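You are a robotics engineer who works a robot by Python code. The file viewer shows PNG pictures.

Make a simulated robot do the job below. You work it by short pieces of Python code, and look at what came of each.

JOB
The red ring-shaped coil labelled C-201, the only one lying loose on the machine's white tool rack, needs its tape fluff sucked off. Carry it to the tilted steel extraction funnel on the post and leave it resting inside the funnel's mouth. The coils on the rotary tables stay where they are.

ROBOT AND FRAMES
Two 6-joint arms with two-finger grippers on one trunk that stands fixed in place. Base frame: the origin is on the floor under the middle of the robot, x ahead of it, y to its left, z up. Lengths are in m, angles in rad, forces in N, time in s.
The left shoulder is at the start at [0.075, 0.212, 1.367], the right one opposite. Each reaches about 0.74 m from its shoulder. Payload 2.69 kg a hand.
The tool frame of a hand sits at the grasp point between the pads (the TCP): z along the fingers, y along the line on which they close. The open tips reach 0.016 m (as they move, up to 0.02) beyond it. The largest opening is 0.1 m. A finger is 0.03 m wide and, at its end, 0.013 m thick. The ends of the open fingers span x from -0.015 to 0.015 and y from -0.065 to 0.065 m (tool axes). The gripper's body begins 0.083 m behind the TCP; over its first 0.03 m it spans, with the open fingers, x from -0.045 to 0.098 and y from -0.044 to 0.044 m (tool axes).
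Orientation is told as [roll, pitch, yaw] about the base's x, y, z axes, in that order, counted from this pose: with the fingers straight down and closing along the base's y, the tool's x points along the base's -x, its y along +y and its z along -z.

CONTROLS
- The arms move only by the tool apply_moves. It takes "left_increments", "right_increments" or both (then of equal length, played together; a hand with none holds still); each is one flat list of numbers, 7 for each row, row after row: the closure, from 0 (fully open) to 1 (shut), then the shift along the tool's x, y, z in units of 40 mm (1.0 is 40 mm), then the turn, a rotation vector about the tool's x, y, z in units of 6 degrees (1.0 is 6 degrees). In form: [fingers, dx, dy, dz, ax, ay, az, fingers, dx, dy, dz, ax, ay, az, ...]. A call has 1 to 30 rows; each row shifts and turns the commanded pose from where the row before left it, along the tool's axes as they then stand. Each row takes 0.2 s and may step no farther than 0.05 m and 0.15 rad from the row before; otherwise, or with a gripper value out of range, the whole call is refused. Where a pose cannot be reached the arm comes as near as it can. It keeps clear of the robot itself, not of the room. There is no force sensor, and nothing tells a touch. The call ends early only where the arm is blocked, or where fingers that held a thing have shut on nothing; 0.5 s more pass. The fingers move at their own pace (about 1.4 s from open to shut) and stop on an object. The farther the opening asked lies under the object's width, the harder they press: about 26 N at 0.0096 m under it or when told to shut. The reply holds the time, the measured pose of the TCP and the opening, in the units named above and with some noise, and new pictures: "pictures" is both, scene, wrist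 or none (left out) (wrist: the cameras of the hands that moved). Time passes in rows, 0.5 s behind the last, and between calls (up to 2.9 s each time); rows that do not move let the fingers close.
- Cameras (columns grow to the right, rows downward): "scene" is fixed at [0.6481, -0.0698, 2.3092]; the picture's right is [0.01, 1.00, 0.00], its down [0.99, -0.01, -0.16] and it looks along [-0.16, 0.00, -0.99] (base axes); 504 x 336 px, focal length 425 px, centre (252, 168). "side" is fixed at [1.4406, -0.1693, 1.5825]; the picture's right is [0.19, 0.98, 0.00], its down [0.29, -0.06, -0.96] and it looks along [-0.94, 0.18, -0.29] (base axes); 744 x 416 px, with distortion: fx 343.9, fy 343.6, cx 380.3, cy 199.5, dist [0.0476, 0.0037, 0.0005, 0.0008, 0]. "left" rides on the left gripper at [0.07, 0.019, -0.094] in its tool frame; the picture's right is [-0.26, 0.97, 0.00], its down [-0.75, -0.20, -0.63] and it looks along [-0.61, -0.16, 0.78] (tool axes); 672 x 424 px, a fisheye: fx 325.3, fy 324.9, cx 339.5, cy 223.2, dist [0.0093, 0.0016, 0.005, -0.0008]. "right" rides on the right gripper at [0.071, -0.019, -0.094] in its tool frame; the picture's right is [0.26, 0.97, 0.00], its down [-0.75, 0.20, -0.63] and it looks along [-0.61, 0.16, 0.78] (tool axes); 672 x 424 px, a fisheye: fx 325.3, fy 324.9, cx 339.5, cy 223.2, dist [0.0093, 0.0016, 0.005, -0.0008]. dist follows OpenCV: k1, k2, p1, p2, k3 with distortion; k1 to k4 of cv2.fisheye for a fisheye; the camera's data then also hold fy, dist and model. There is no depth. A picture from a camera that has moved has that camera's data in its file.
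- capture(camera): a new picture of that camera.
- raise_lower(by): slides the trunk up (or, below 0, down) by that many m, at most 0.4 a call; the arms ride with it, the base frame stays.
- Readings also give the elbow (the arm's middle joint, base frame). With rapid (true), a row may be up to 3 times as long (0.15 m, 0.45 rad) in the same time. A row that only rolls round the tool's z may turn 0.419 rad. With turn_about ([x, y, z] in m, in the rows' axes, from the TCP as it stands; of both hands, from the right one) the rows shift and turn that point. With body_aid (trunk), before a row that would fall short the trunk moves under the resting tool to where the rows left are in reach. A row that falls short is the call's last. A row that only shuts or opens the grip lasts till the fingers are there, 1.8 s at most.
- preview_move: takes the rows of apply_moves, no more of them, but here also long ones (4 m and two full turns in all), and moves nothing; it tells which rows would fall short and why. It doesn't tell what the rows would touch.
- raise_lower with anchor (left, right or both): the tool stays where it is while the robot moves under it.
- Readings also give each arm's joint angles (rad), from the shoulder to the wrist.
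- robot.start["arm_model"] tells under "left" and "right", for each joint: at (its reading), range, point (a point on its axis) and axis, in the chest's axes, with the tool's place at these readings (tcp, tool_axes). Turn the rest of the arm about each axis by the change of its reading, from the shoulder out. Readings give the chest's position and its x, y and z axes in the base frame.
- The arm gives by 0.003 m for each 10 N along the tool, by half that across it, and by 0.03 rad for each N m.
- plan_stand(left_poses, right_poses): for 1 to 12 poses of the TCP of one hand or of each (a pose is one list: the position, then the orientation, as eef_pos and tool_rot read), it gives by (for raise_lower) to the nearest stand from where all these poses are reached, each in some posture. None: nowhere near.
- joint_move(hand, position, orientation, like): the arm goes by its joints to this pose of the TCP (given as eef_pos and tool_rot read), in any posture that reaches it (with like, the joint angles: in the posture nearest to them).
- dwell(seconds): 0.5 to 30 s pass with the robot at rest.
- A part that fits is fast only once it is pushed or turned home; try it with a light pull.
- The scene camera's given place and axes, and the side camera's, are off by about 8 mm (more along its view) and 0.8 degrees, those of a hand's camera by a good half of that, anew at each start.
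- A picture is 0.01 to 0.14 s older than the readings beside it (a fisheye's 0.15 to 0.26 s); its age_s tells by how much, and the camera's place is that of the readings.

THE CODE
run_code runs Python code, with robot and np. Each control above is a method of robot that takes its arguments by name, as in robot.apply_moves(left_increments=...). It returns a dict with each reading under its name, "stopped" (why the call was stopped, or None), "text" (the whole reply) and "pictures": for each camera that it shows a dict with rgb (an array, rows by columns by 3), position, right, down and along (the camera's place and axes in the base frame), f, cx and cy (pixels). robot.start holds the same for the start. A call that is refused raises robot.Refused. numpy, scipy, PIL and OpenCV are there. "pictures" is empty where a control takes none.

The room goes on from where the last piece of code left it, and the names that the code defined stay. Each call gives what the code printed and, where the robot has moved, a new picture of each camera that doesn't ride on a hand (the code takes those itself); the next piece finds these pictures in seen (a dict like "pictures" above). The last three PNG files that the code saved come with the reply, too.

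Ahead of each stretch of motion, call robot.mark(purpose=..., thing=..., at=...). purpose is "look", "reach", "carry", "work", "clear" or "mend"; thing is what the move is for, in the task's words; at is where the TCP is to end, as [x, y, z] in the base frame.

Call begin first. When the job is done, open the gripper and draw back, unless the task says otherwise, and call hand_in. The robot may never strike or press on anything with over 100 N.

Request:
begin()

```text
The code runs in /workdir/runs/start0.
time_s: 0.0
left_eef_pos: [0.269, 0.2877, 1.4547]
left_tool_rot: [-0.003, 0.0, 0.001]
left_grip_width: 0.1
left_joint angles: [0.281, 2.56, 0.0, 1.742, -0.552, 1.695, -2.964]
left_elbow: [0.051, 0.3707, 1.6063]
right_eef_pos: [0.2706, -0.2884, 1.3501]
right_tool_rot: [-0.001, -0.001, -0.001]
right_grip_width: 0.1
right_joint angles: [0.234, 2.334, 0.0, 2.073, -0.784, 1.436, -2.716]
right_elbow: [0.0697, -0.4188, 1.5681]
trunk travel left (down, up): [-0.924, 0.016]
chest position: [-0.0013, 0.0009, 1.3664]
chest axes: [[1.0, 0.0, -0.0001], [0.0, 1.0, 0.0], [0.0001, 0.0, 1.0]]
at 0 s; pictures: scene, side
```

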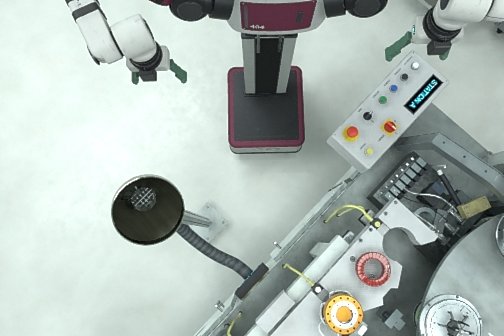

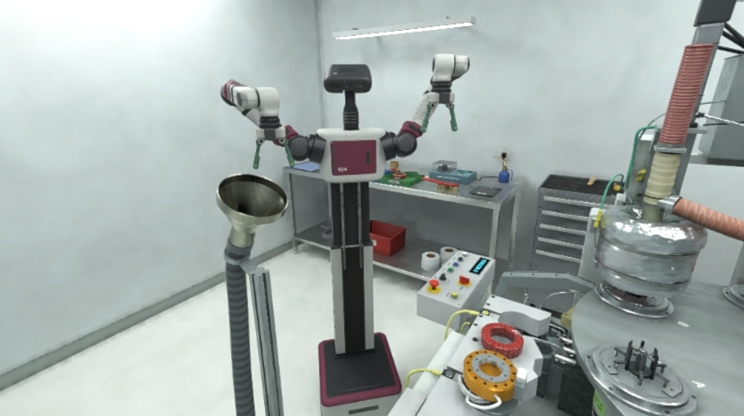

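```python
from PIL import Image
import cv2
s=robot.start
print(s.keys())
for k,v in s['pictures'].items():
    print(k,{a:(b if a!='rgb' else b.shape) for a,b in v.items()})
print(s['arm_model'])
def crop(pic,box,sc,name):
    im=Image.fromarray(pic['rgb']).crop(box)
    im=im.resize((im.width*sc,im.height*sc),Image.BICUBIC); im.save(name)
crop(s['pictures']['scene'],(0,0,504,336),3,'a.png')
crop(s['pictures']['side'],(180,140,600,416),3,'b.png')
```

```text
dict_keys(['stopped', 'text', 'time_s', 'left_eef_pos', 'left_tool_rot', 'left_grip_width', 'left_joint angles', 'left_elbow', 'right_eef_pos', 'right_tool_rot', 'right_grip_width', 'right_joint angles', 'right_elbow', 'trunk travel left (down, up)', 'chest position', 'chest axes', 'pictures', 'arm_model'])
scene {'position': array([ 0.6481, -0.0698,  2.3092]), 'right': array([0.0095, 1.    , 0.    ]), 'down': array([ 0.9874, -0.0094, -0.1578]), 'along': array([-0.1578,  0.0015, -0.9875]), 'f': 424.8, 'cx': 252.0, 'cy': 168.0, 'age_s': 0.037, 'rgb': (336, 504, 3)}
right {'position': array([ 0.2005, -0.3069,  1.4426]), 'right': array([-2.571e-01,  9.664e-01, -2.000e-04]), 'down': array([0.7517, 0.2002, 0.6283]), 'along': array([ 0.6073,  0.1614, -0.7779]), 'f': 325.3, 'cx': 339.5, 'cy': 223.2, 'fy': 324.9, 'dist': array([ 0.0093,  0.0016,  0.005 , -0.0008]), 'model': 'fisheye', 'age_s': 0.24, 'rgb': (424, 672, 3)}
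left {'position': array([0.2002, 0.3057, 1.5502]), 'right': array([ 2.579e-01,  9.662e-01, -5.000e-04]), 'down': array([ 0.7499, -0.1999,  0.6307]), 'along': array([ 0.6092, -0.163 , -0.7761]), 'f': 325.3, 'cx': 339.5, 'cy': 223.2, 'fy': 324.9, 'dist': array([ 0.0093,  0.0016,  0.005 , -0.0008]), 'model': 'fisheye', 'age_s': 0.233, 'rgb': (424, 672, 3)}
side {'position': array([ 1.4406, -0.1693,  1.5825]), 'right': array([0.1913, 0.9815, 0.    ]), 'down': array([ 0.2881, -0.0562, -0.9559]), 'along': array([-0.9383,  0.1829, -0.2936]), 'f': 343.9, 'cx': 380.3, 'cy': 199.5, 'fy': 343.6, 'dist': array([0.0476, 0.0037, 0.0005, 0.0008, 0.    ]), 'model': 'radial', 'age_s': 0.027, 'rgb': (416, 744, 3)}
{'left': {'at': [0.281, 2.56005, 0.0, 1.74131, -0.55187, 1.69419, -2.96409], 'range': [[-1.15192, 2.96706], [-0.40143, 2.56563], [0.0, 0.0], [0.03491, 2.51327], [-2.86234, 2.86234], [-2.00713, 2.00713], [-3.00197, 3.00197]], 'point': [[0.0699, 0.148, 0.0001], [0.0752, 0.2121, 0.0008], [0.06, 0.2601, 0.0708], [0.0509, 0.3699, 0.2416], [0.1242, 0.3715, 0.2741], [0.2704, 0.2874, 0.2939], [0.2704, 0.2874, 0.2389]], 'axis': [[0.0, -0.9553, -0.2955], [0.9608, -0.0819, 0.265], [0.0, 0.0, 0.0], [0.214, 0.8266, -0.5205], [-0.9768, 0.1752, -0.1234], [0.1766, 0.9843, -0.0002], [-0.0003, 0.0003, 1.0]], 'slides': [False, False, False, False, False, False, False], 'tcp': [0.2705, 0.2874, 0.0889], 'tool_axes': [[-1.0, 0.0001, -0.0003], [0.0001, 1.0, -0.0003], [0.0003, -0.0003, -1.0]]}, 'right': {'at': [0.23335, 2.33438, 0.0, 2.07432, -0.7833, 1.43571, -2.71486], 'range': [[-1.15192, 2.96706], [-0.40143, 2.56563], [0.0, 0.0], [0.03491, 2.51327], [-2.86234, 2.86234], [-2.00713, 2.00713], [-3.00197, 3.00197]], 'point': [[0.0699, -0.148, 0.0001], [0.0743, -0.2121, 0.0006], [0.0654, -0.2747, 0.0592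], [0.0713, -0.419, 0.2022], [0.1497, -0.4047, 0.2114], [0.2705, -0.2873, 0.1899], [0.2705, -0.2873, 0.1349]], 'axis': [[0.0, -0.9553, 0.2955], [-0.9729, -0.0683, -0.221], [0.0, 0.0, 0.0], [-0.2069, 0.6844, 0.6992], [0.9021, 0.4101, -0.1345], [-0.4139, 0.9103, 0.0], [0.0001, 0.0, -1.0]], 'slides': [False, False, False, False, False, False, False], 'tcp': [0.2705, -0.2873, -0.0151], 'tool_axes': [[-1.0, -0.0001, -0.0001], [-0.0001, 1.0, 0.0], [0.0001, 0.0, -1.0]]}}
at 0 s; pictures: a.png, b.png
```

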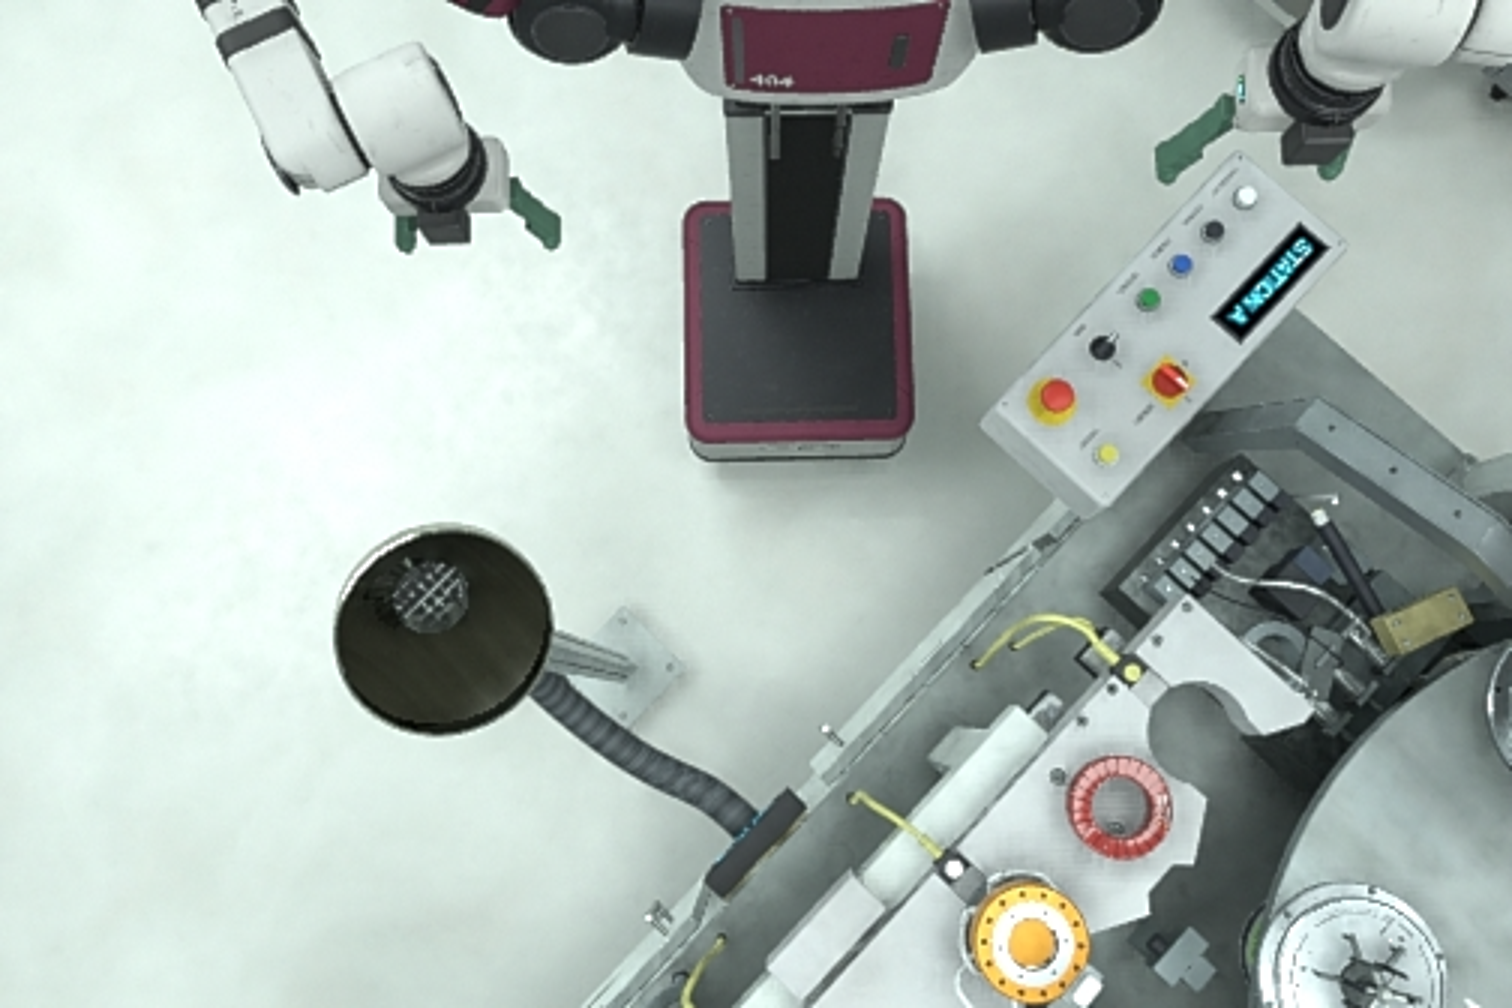

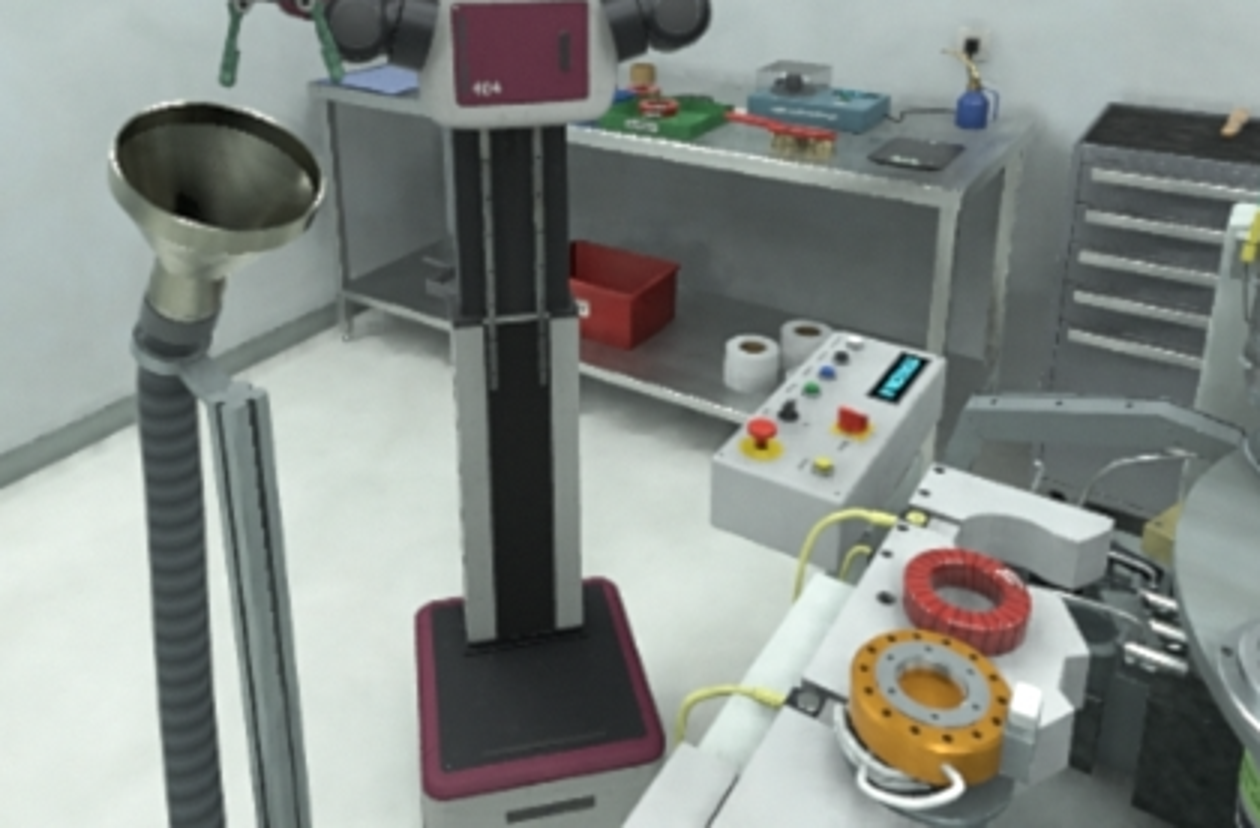

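```python
P0={c:robot.capture(camera=c)['pictures'][c] for c in ['scene','side','left','right']}
crop(P0['left'],(0,0,672,424),2,'a.png')
crop(P0['right'],(0,0,672,424),2,'b.png')
def ray(p,uv):
    uv=np.array(uv,float).reshape(-1,1,2)
    K=np.array([[p['f'],0,p['cx']],[0,p.get('fy',p['f']),p['cy']],[0,0,1]])
    m=p.get('model')
    if m=='fisheye': n=cv2.fisheye.undistortPoints(uv,K,np.array(p['dist']))
    elif m=='radial': n=cv2.undistortPoints(uv,K,np.array(p['dist']))
    else: n=cv2.undistortPoints(uv,K,None)
    n=n.reshape(-1,2)
    d=n[:,:1]*p['right']+n[:,1:]*p['down']+p['along']
    d/=np.linalg.norm(d,axis=1,keepdims=True)
    return d if len(d)>1 else d[0]
def proj(p,X):
    X=np.array(X,float).reshape(-1,3)-p['position']
    c=np.stack([X@p['right'],X@p['down'],X@p['along']],1)
    K=np.array([[p['f'],0,p['cx']],[0,p.get('fy',p['f']),p['cy']],[0,0,1]])
    m=p.get('model')
    if m=='fisheye': u,_=cv2.fisheye.projectPoints(c.reshape(-1,1,3),np.zeros(3),np.zeros(3),K,np.array(p['dist']))
    else: u,_=cv2.projectPoints(c,np.zeros(3),np.zeros(3),K,np.array(p['dist']) if m else None)
    return u.reshape(-1,2)
def tri(obs):
    A=np.zeros((3,3));b=np.zeros(3)
    for p,uv in obs:
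        d=ray(p,uv);M=np.eye(3)-np.outer(d,d);A+=M;b+=M@p['position']
    X=np.linalg.solve(A,b)
    return X,[np.round(proj(p,X)[0]-uv,1) for p,uv in obs]
def onz(p,uv,z):
    d=ray(p,uv); return p['position']+d*(z-p['position'][2])/d[2]
print(tri([(P0['scene'],(373.3,268.5)),(P0['side'],(180+967/3,140+587/3))]))
print(tri([(P0['scene'],(147.3,209.5)),(P0['side'],(180+217/3,140+167/3))]))
```

```text
(array([0.74846744, 0.29626853, 0.97405403]), [array([-1.7, -0.6]), array([ 2. , -0.2])])
(array([ 0.58737059, -0.3138674 ,  1.34263638]), [array([-3.1,  0.3]), array([3.1, 0.4])])
at 0 s; pictures: a.png, b.png
```

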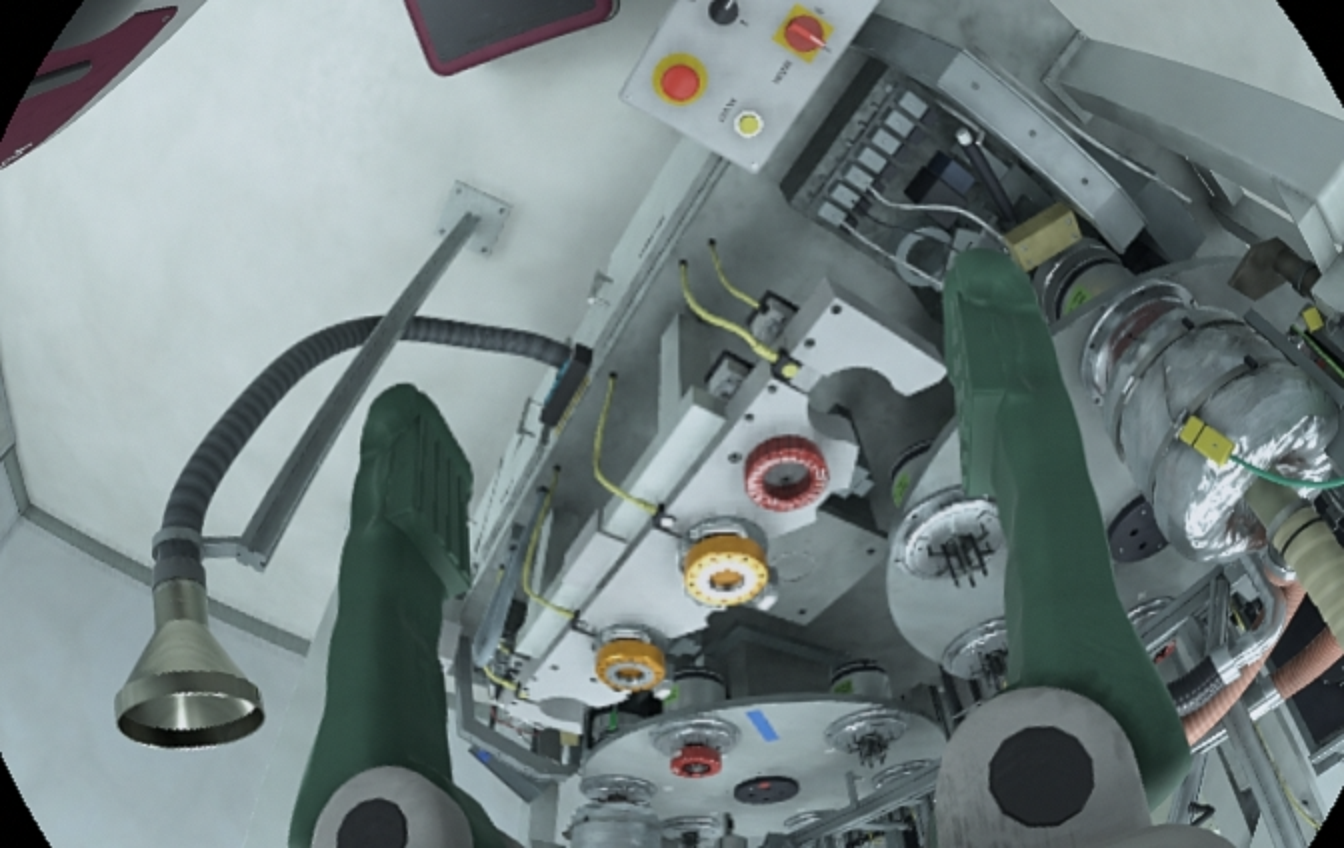

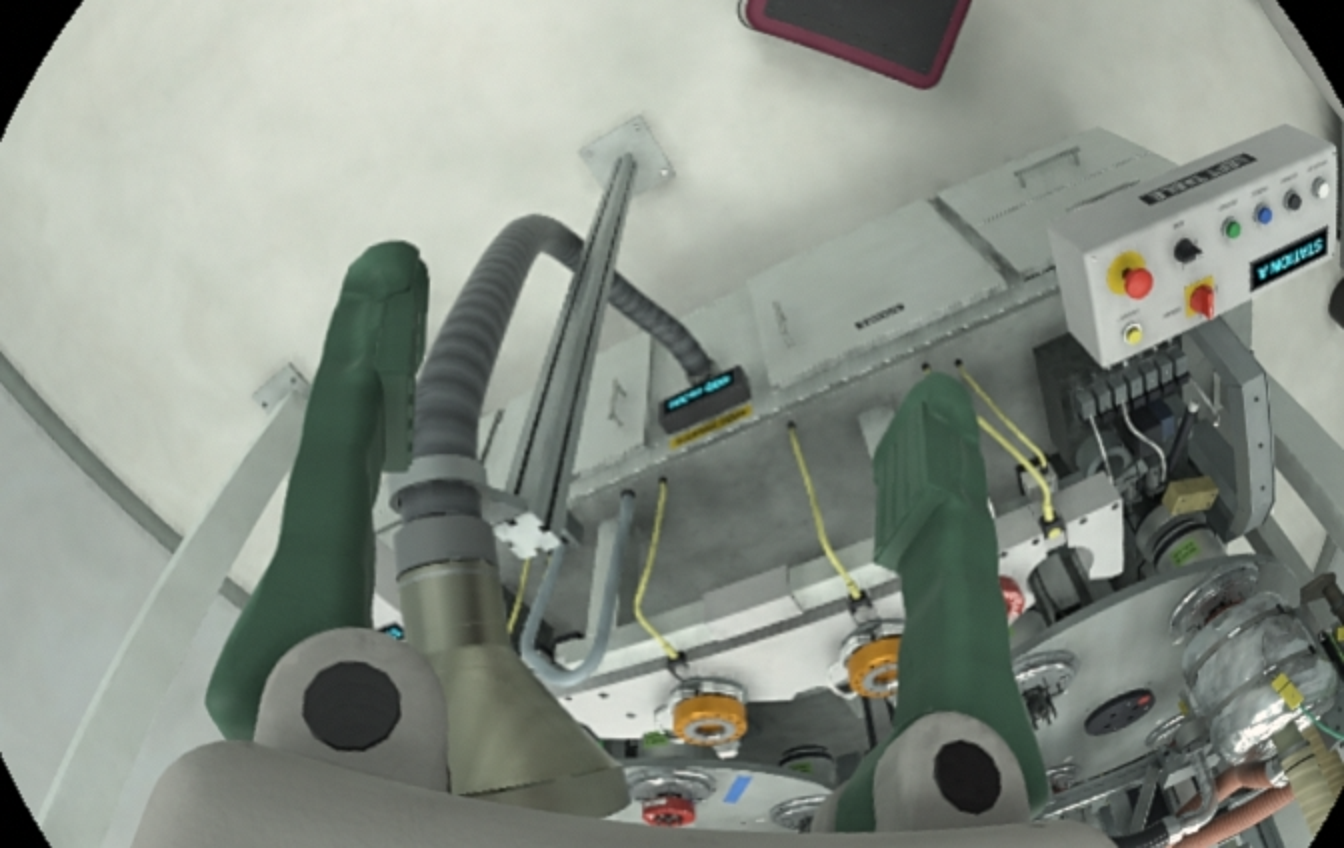

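```python
def avg(c,n=6):
    ps=[robot.capture(camera=c)['pictures'][c] for _ in range(n)]
    p=dict(ps[0]); p['rgb']=np.mean([q['rgb'].astype(float) for q in ps],0).round().astype(np.uint8)
    for k in ['position','right','down','along']: p[k]=np.mean([q[k] for q in ps],0)
    return p
P0={c:avg(c) for c in ['scene','side','left','right']}
def tiles(items,name,sc=8,w=80):
    W=Image.new('RGB',(w*sc*len(items),w*sc))
    for i,(p,(u,v)) in enumerate(items):
        W.paste(Image.fromarray(p['rgb']).crop((u,v,u+w,v+w)).resize((w*sc,w*sc),Image.BICUBIC),(i*w*sc,0))
    W.save(name)
tiles([(P0['scene'],(343,238)),(P0['side'],(472,310)),(P0['left'],(363,206))],'a.png',10,60)
tiles([(P0['scene'],(98,160)),(P0['side'],(202,165)),(P0['left'],(45,280))],'b.png',6,100)
print({k:P0['left'][k] for k in ['position','right','down','along']})
```

```text
{'position': array([0.2002, 0.3057, 1.5502]), 'right': array([ 2.579e-01,  9.662e-01, -5.000e-04]), 'down': array([ 0.7499, -0.1999,  0.6307]), 'along': array([ 0.6092, -0.163 , -0.7761])}
at 0 s; pictures: a.png, b.png
```

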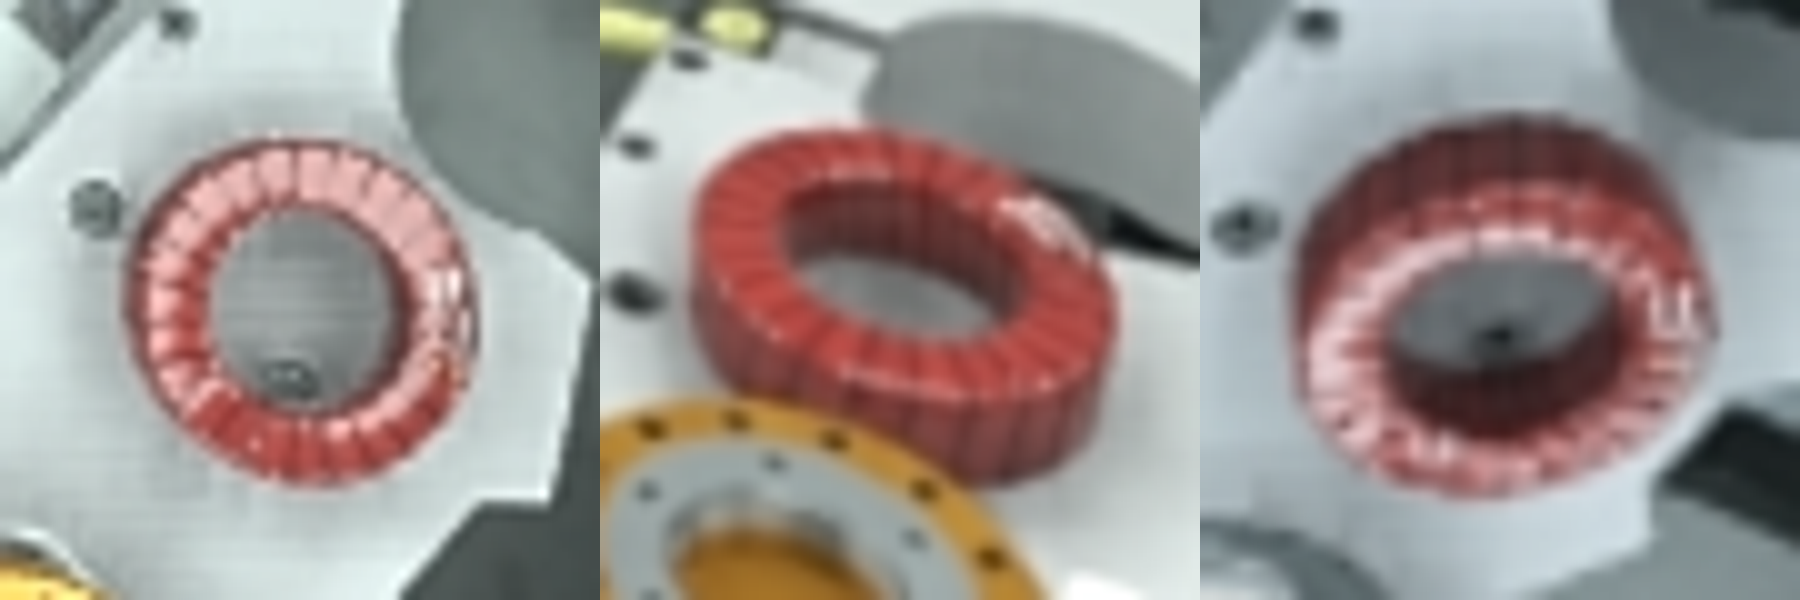

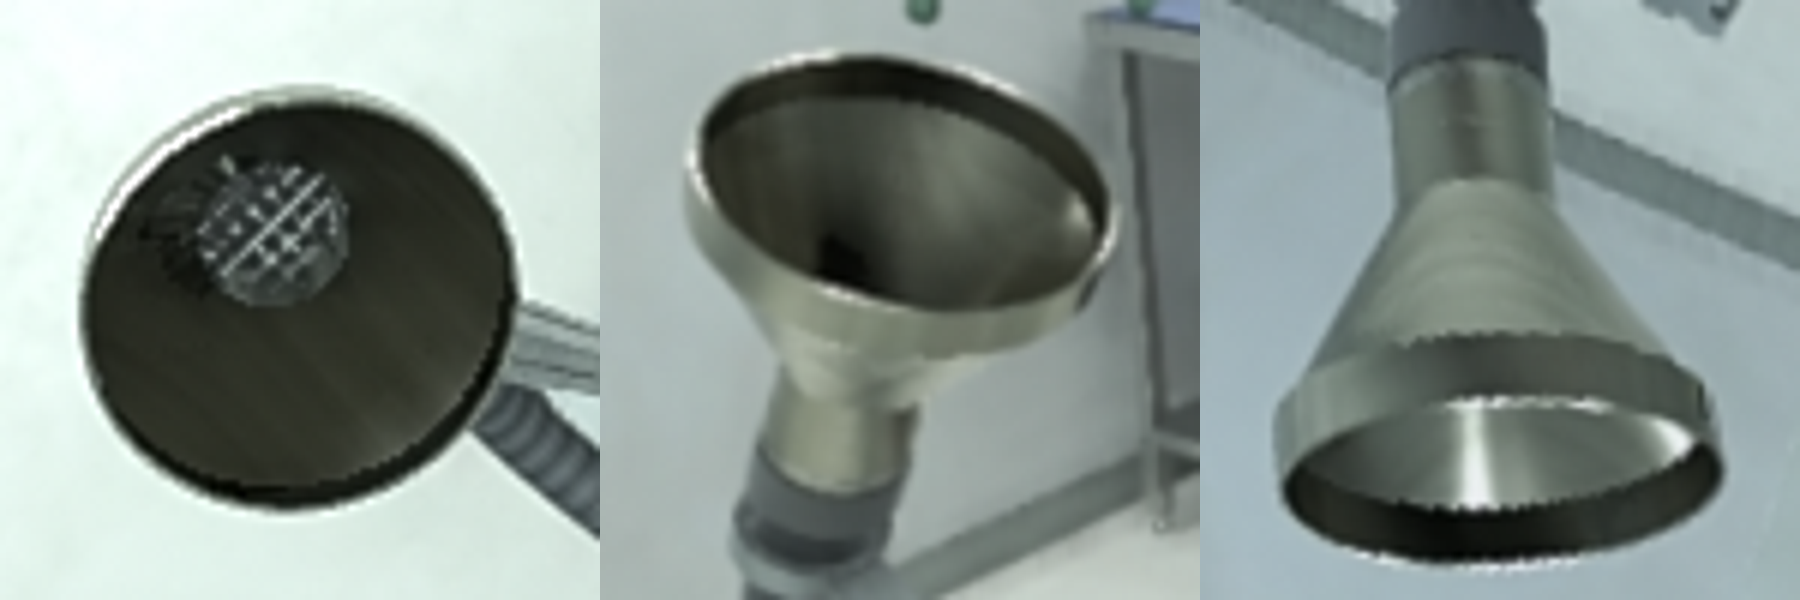

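```python
from scipy.optimize import least_squares
from scipy.spatial.transform import Rotation as Rot
pts=[
 dict(scene=(352.7,258.8),side=(475.6,339.3),left=(367.4,228.9)),
 dict(scene=(360.6,240.3),side=(475.6,324.6),left=(374.6,208.3)),
 dict(scene=(1132/3,672/3),side=(485.4,312.3),left=(789/2,370/2),right=(1055/2,533/2)),
 dict(scene=(1057/3,395/3),side=(180+762/3,140+428/3),left=(340,41.5),right=(569,141.5)),
 dict(scene=(1107/3,454/3),side=(180+823/3,140+464/3),left=(374.5,62),right=(567,167)),
 dict(scene=(1149/3,298/3),side=(180+812/3,140+387/3),right=(616.5,114.5)),
 dict(scene=(1182/3,264/3),side=(180+828/3,140+371/3),right=(632.5,107)),
 dict(scene=(955/3,868/3),side=(180+808/3,140+699/3),left=(667/2,522/2)),
 dict(scene=(1033/3,944/3),side=(180+932/3,140+683/3),left=(726/2,578/2)),
]
def T(l,o,sc,dx=0): return np.array([( (u-dx)/sc+o[0], v/sc+o[1]) for u,v in l])
rim=dict(scene=T([(300,93),(200,121),(120,195),(86,300),(105,400),(180,480),(290,510),(400,482),(480,410),(517,310),(495,205),(410,118)],(98,160),6),
 side=T([(697,160),(730,90),(800,58),(870,52),(960,70),(1050,120),(1105,185),(1112,230),(1080,278),(1000,308),(920,311),(830,291),(750,245),(710,200)],(202,165),6,600),
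 left=T([(1282,490),(1320,446),(1400,412),(1500,400),(1600,405),(1690,430),(1722,470),(1690,515),(1600,552),(1500,566),(1400,562),(1320,535)],(45,280),6,1200))
cout=dict(scene=T([(310,141),(430,190),(479,315),(430,438),(310,487),(190,438)],(343,238),10),
 side=T([(695,230),(740,152),(840,127),(950,146),(1060,205),(1116,300),(1080,378),(970,402),(850,382),(740,318)],(472,310),10,600),
 left=T([(1305,370),(1380,468),(1490,497),(1620,465),(1705,375),(1700,270),(1620,200),(1520,182),(1400,215),(1325,290)],(363,206),10,1200))
cin=dict(side=T([(778,225),(810,183),(880,177),(960,200),(1030,280),(1000,335),(930,343),(840,310)],(472,310),10,600),
 left=T([(1385,350),(1420,420),(1500,441),(1590,405),(1630,320),(1590,262),(1520,248),(1430,280)],(363,206),10,1200),
 scene=T([(208,315),(240,240),(310,208),(415,315),(310,420),(235,388)],(343,238),10))
cbot=dict(side=T([(695,330),(725,385),(1000,487),(1070,468)],(472,310),10,600),
 left=T([(1300,235),(1380,150),(1500,110),(1600,125),(1665,175)],(363,206),10,1200))
cams=['scene','side','left','right']
def adj(p,d):
    q=dict(p);R=Rot.from_rotvec(d[3:]).as_matrix()
    q['position']=p['position']+d[:3]
    for k in ['right','down','along']: q[k]=R@p[k]
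    return q
def circ(c,n,r,N=720):
    n=n/np.linalg.norm(n);a=np.cross([0,1,0],n);a/=np.linalg.norm(a);b=np.cross(n,a)
    t=np.linspace(0,2*np.pi,N,endpoint=False)[:,None]
    return c+r*(np.cos(t)*a+np.sin(t)*b)
def cres(p,c,n,r,uv):
    U=proj(p,circ(c,n,r,180));out=[]
    for w in uv:
        i=np.argmin(((U-w)**2).sum(1));t=U[(i+1)%len(U)]-U[i-1];t/=np.linalg.norm(t)
        d=w-U[i];out.append(t[0]*d[1]-t[1]*d[0])
    return np.array(out)
X0=[tri([(P0[c],np.array(uv)) for c,uv in o.items()])[0] for o in pts]
Z=np.array([0,0,1.])
def res(x):
    C={c:adj(P0[c],x[6*i:6*i+6]) for i,c in enumerate(cams)};r=[]
    for i,c in enumerate(cams):
        k=1 if i<2 else .55
        r+=list(x[6*i:6*i+3]/(.006*k))+list(x[6*i+3:6*i+6]/(.009*k))
    f=x[24:30];co=x[30:36]
    for c,uv in rim.items(): r+=list(cres(C[c],f[:3],np.array([f[3],f[4],1]),f[5],uv-.5)/.7)
    for c,uv in cout.items(): r+=list(cres(C[c],co[:3],Z,co[3],uv-.5)/.9)
    for c,uv in cin.items(): r+=list(cres(C[c],co[:3],Z,co[4],uv-.5)/.9)
    for c,uv in cbot.items(): r+=list(cres(C[c],co[:3]-Z*co[5],Z,co[3],uv-.5)/.9)
    for j,o in enumerate(pts):
        for c,uv in o.items(): r+=list((proj(C[c],x[36+3*j:39+3*j])[0]-np.array(uv)+.5)/.6)
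    return np.array(r)
x0=np.r_[np.zeros(24),.587,-.314,1.343,.2,.2,.085,.748,.296,.974,.053,.033,.03,np.ravel(X0)]
sol=least_squares(res,x0,x_scale=.01,loss='soft_l1',diff_step=None)
x=sol.x;np.set_printoptions(precision=4,suppress=True,linewidth=150)
print(x[:24].reshape(4,6));print('funnel',x[24:30]);print('coil',x[30:36]);print(x[36:].reshape(-1,3));print(np.std(sol.fun))
cov=np.linalg.inv(sol.jac.T@sol.jac);print(np.sqrt(np.diag(cov))[24:36])
C0={c:adj(P0[c],x[6*i:6*i+6]) for i,c in enumerate(cams)};xs=x.copy()
```

```text
[[ 0.0018 -0.0027 -0.0037 -0.0042  0.0023 -0.01  ]
 [ 0.0042  0.0021  0.001  -0.0147 -0.008  -0.0119]
 [ 0.0005 -0.0009 -0.0011  0.0001 -0.0029  0.0013]
 [-0.0027  0.0011  0.002   0.0049  0.0018  0.0045]]
funnel [ 0.586  -0.309   1.3431  0.4041  0.4149  0.0805]
coil [0.7549 0.2958 0.9572 0.0523 0.0317 0.0271]
[[0.7234 0.2373 0.9302]
 [0.6658 0.2665 0.929 ]
 [0.6148 0.3241 0.9255]
 [0.2878 0.2817 0.84  ]
 [0.354  0.3424 0.8188]
 [0.1652 0.4047 0.8212]
 [0.1222 0.4485 0.8202]
 [0.8149 0.1239 0.9273]
 [0.8804 0.19   0.9905]]
0.40318378729282445
[0.0036 0.0036 0.0042 0.0111 0.0123 0.0006 0.0041 0.0041 0.0057 0.0006 0.0006 0.0018]
at 0 s; pictures: none, as the robot has not moved
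```

```python
from PIL import ImageDraw
Fc=xs[24:27].copy();Fn=np.array([xs[27],xs[28],1]);Fn/=np.linalg.norm(Fn)
def overlay(p,box,sc,curves,name=None):
    im=Image.fromarray(p['rgb']).crop(box);im=im.resize((im.width*sc,im.height*sc),Image.BICUBIC);d=ImageDraw.Draw(im)
    for X in curves:
        U=(proj(p,X)+.5-np.array(box[:2]))*sc
        for u in U: d.ellipse([u[0]-1,u[1]-1,u[0]+1,u[1]+1],fill=(0,255,255))
    if name: im.save(name)
    return im
def hcat(ims,name):
    W=Image.new('RGB',(sum(i.width for i in ims),max(i.height for i in ims)));o=0
    for i in ims: W.paste(i,(o,0));o+=i.width
    W.save(name)
cv=[circ(Fc-Fn*d,Fn,r,60) for d,r in [(0,.0805),(.02,.0805),(.1,.031),(.15,.031)]]
hcat([overlay(C0['scene'],(98,160,198,260),5,cv),overlay(C0['side'],(202,165,302,265),5,cv),overlay(C0['left'],(45,280,145,380),5,cv),overlay(C0['right'],(170,260,334,424),3,cv)],'a.png')
hcat([overlay(C0['side'],(230,80,320,180),8,[]),overlay(C0['side'],(400,45,490,145),8,[])],'b.png')
AM=s['arm_model']
R0=np.array([[-1,0,0],[0,1,0],[0,0,-1.]])
def rpy2R(r): return Rot.from_euler('xyz',r).as_matrix()@R0
def R2rpy(R): return Rot.from_matrix(R@R0.T).as_euler('xyz')
def fk(h,q,chest=np.array([-.0013,.0009,1.3664]),full=False):
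    m=AM[h];R=np.eye(3);t=np.zeros(3);J=[]
    for i in range(7):
        a=np.array(m['axis'][i]);p=np.array(m['point'][i]);J.append(R@p+t+chest)
        if np.linalg.norm(a)<.5: continue
        Ri=Rot.from_rotvec(a/np.linalg.norm(a)*(q[i]-m['at'][i])).as_matrix()
        t=t+R@(p-Ri@p);R=R@Ri
    P=R@np.array(m['tcp'])+t+chest;RR=R@np.array(m['tool_axes']).T
    return (P,RR,np.array(J)) if full else (P,RR)
def frame(z,y):
    z=np.array(z,float);z/=np.linalg.norm(z);y=np.array(y,float);y=y-z*(y@z);y/=np.linalg.norm(y)
    return np.stack([np.cross(y,z),y,z],1)
Cc=xs[30:33].copy()
def ps(h,P,R):
    try:
        r=robot.plan_stand(**{h+'_poses':[list(map(float,np.r_[P,R2rpy(R)]))]});return r['text']
    except robot.Refused as e: return 'ref '+str(e)
u=np.array([.68,.084,0]);u/=np.linalg.norm(u);w=np.cross(Z,u)
for a in [25,30,35,40,45,50]:
    z=u*np.sin(np.radians(a))-Z*np.cos(np.radians(a))
    print('near',a,ps('left',Cc-.042*u-Z*.008,frame(z,u)))
for a in [40,45,50,55,60]:
    z=u*np.sin(np.radians(a))-Z*np.cos(np.radians(a))
    print('side',a,ps('left',Cc-.042*w-Z*.005,frame(z,w)))
uf=np.array([.495,-.5375,0]);uf/=np.linalg.norm(uf)
for a in [45,55,65,75,90]:
    z=uf*np.sin(np.radians(a))-Z*np.cos(np.radians(a))
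    print('funnel left',a,ps('left',Fc-.042*uf-Fn*.01,frame(z,np.cross(Z,uf))))
```

```text
near 25 by: None
near 30 by: None
near 35 by: None
near 40 by: None
near 45 by: -0.3
near 50 by: -0.3
side 40 by: None
side 45 by: None
side 50 by: None
side 55 by: None
side 60 by: -0.3
funnel left 45 by: None
funnel left 55 by: None
funnel left 65 by: None
funnel left 75 by: None
code5:49: UserWarning: Gimbal lock detected. Setting third angle to zero since it is not possible to uniquely determine all angles.
  print('funnel left',a,ps('left',Fc-.042*uf-Fn*.01,frame(z,np.cross(Z,uf))))
funnel left 90 by: None
at 0 s; pictures: scene, side, a.png, b.png
```

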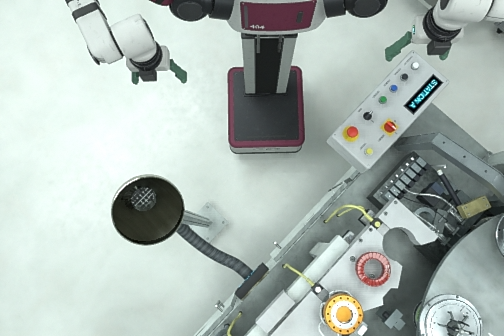

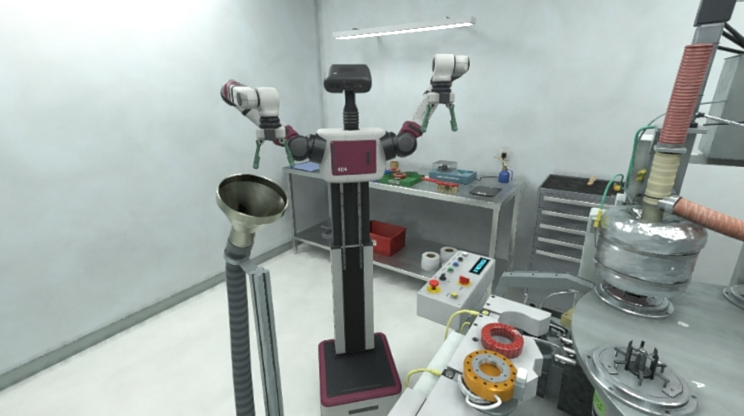

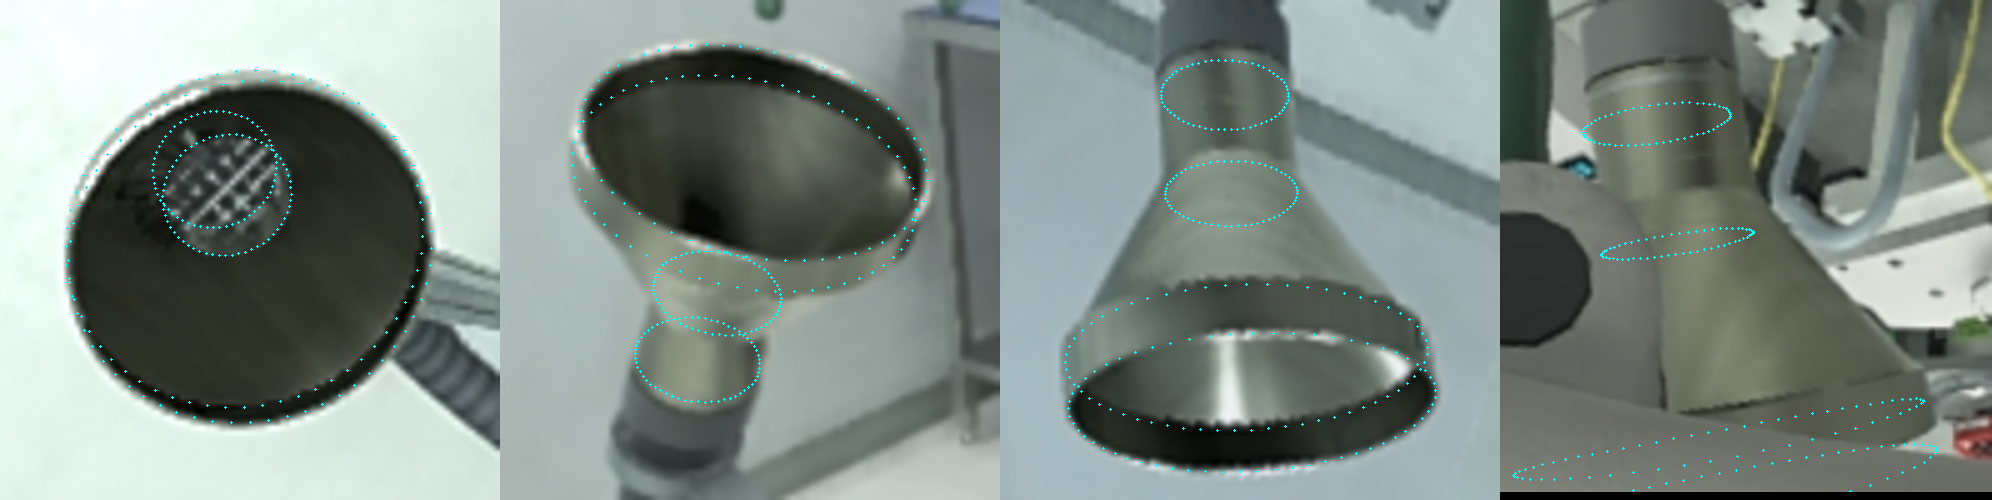

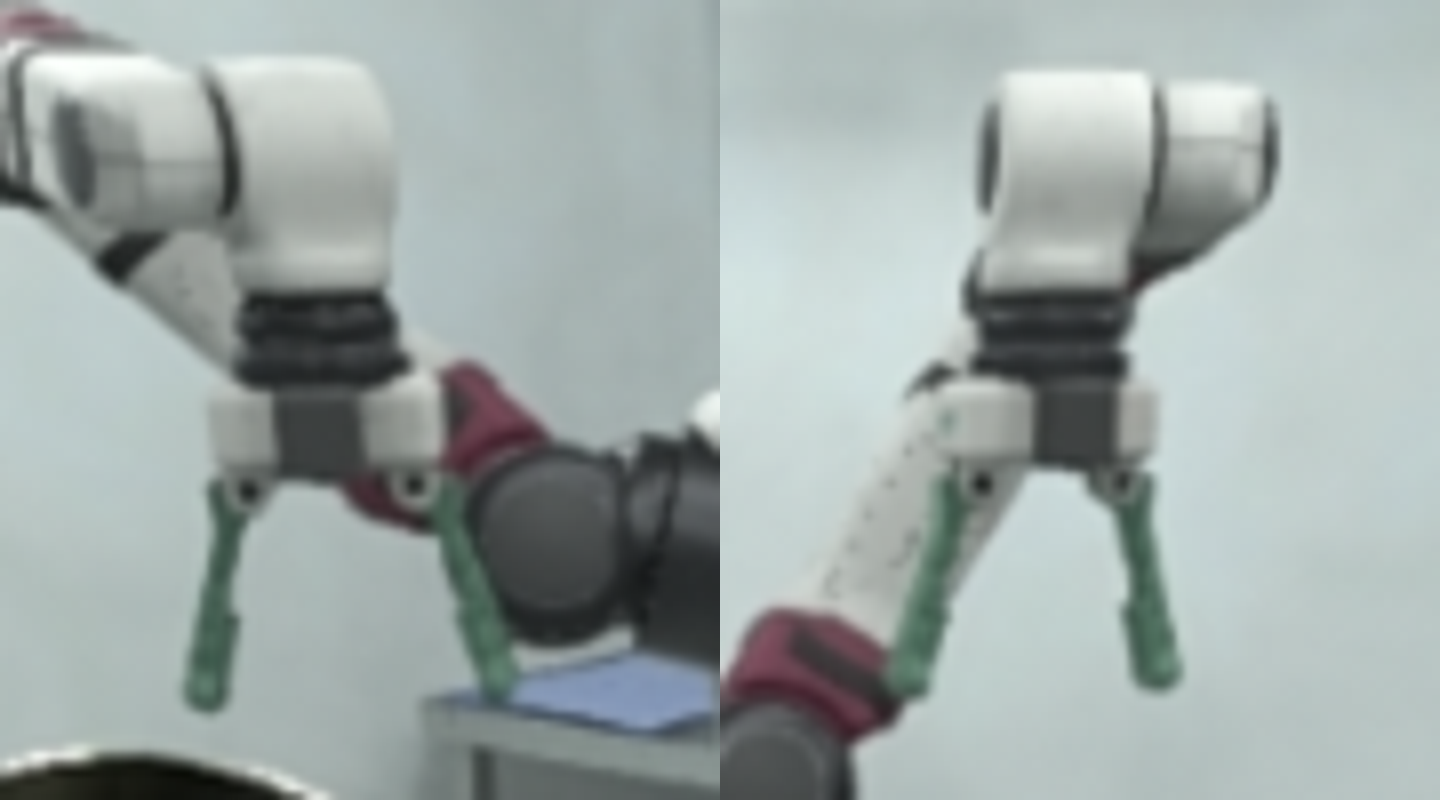

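```python
overlay(P0['left'],(130,170,290,424),4,[]).save('t1.png');overlay(P0['left'],(440,110,620,424),4,[]).save('t2.png')
hcat([Image.open('t1.png'),Image.open('t2.png')],'a.png')
overlay(P0['right'],(170,220,334,424),6,[],'b.png')
overlay(P0['left'],(40,240,160,390),8,[],'c.png')
```

```text
at 0 s; pictures: a.png, b.png, c.png
```

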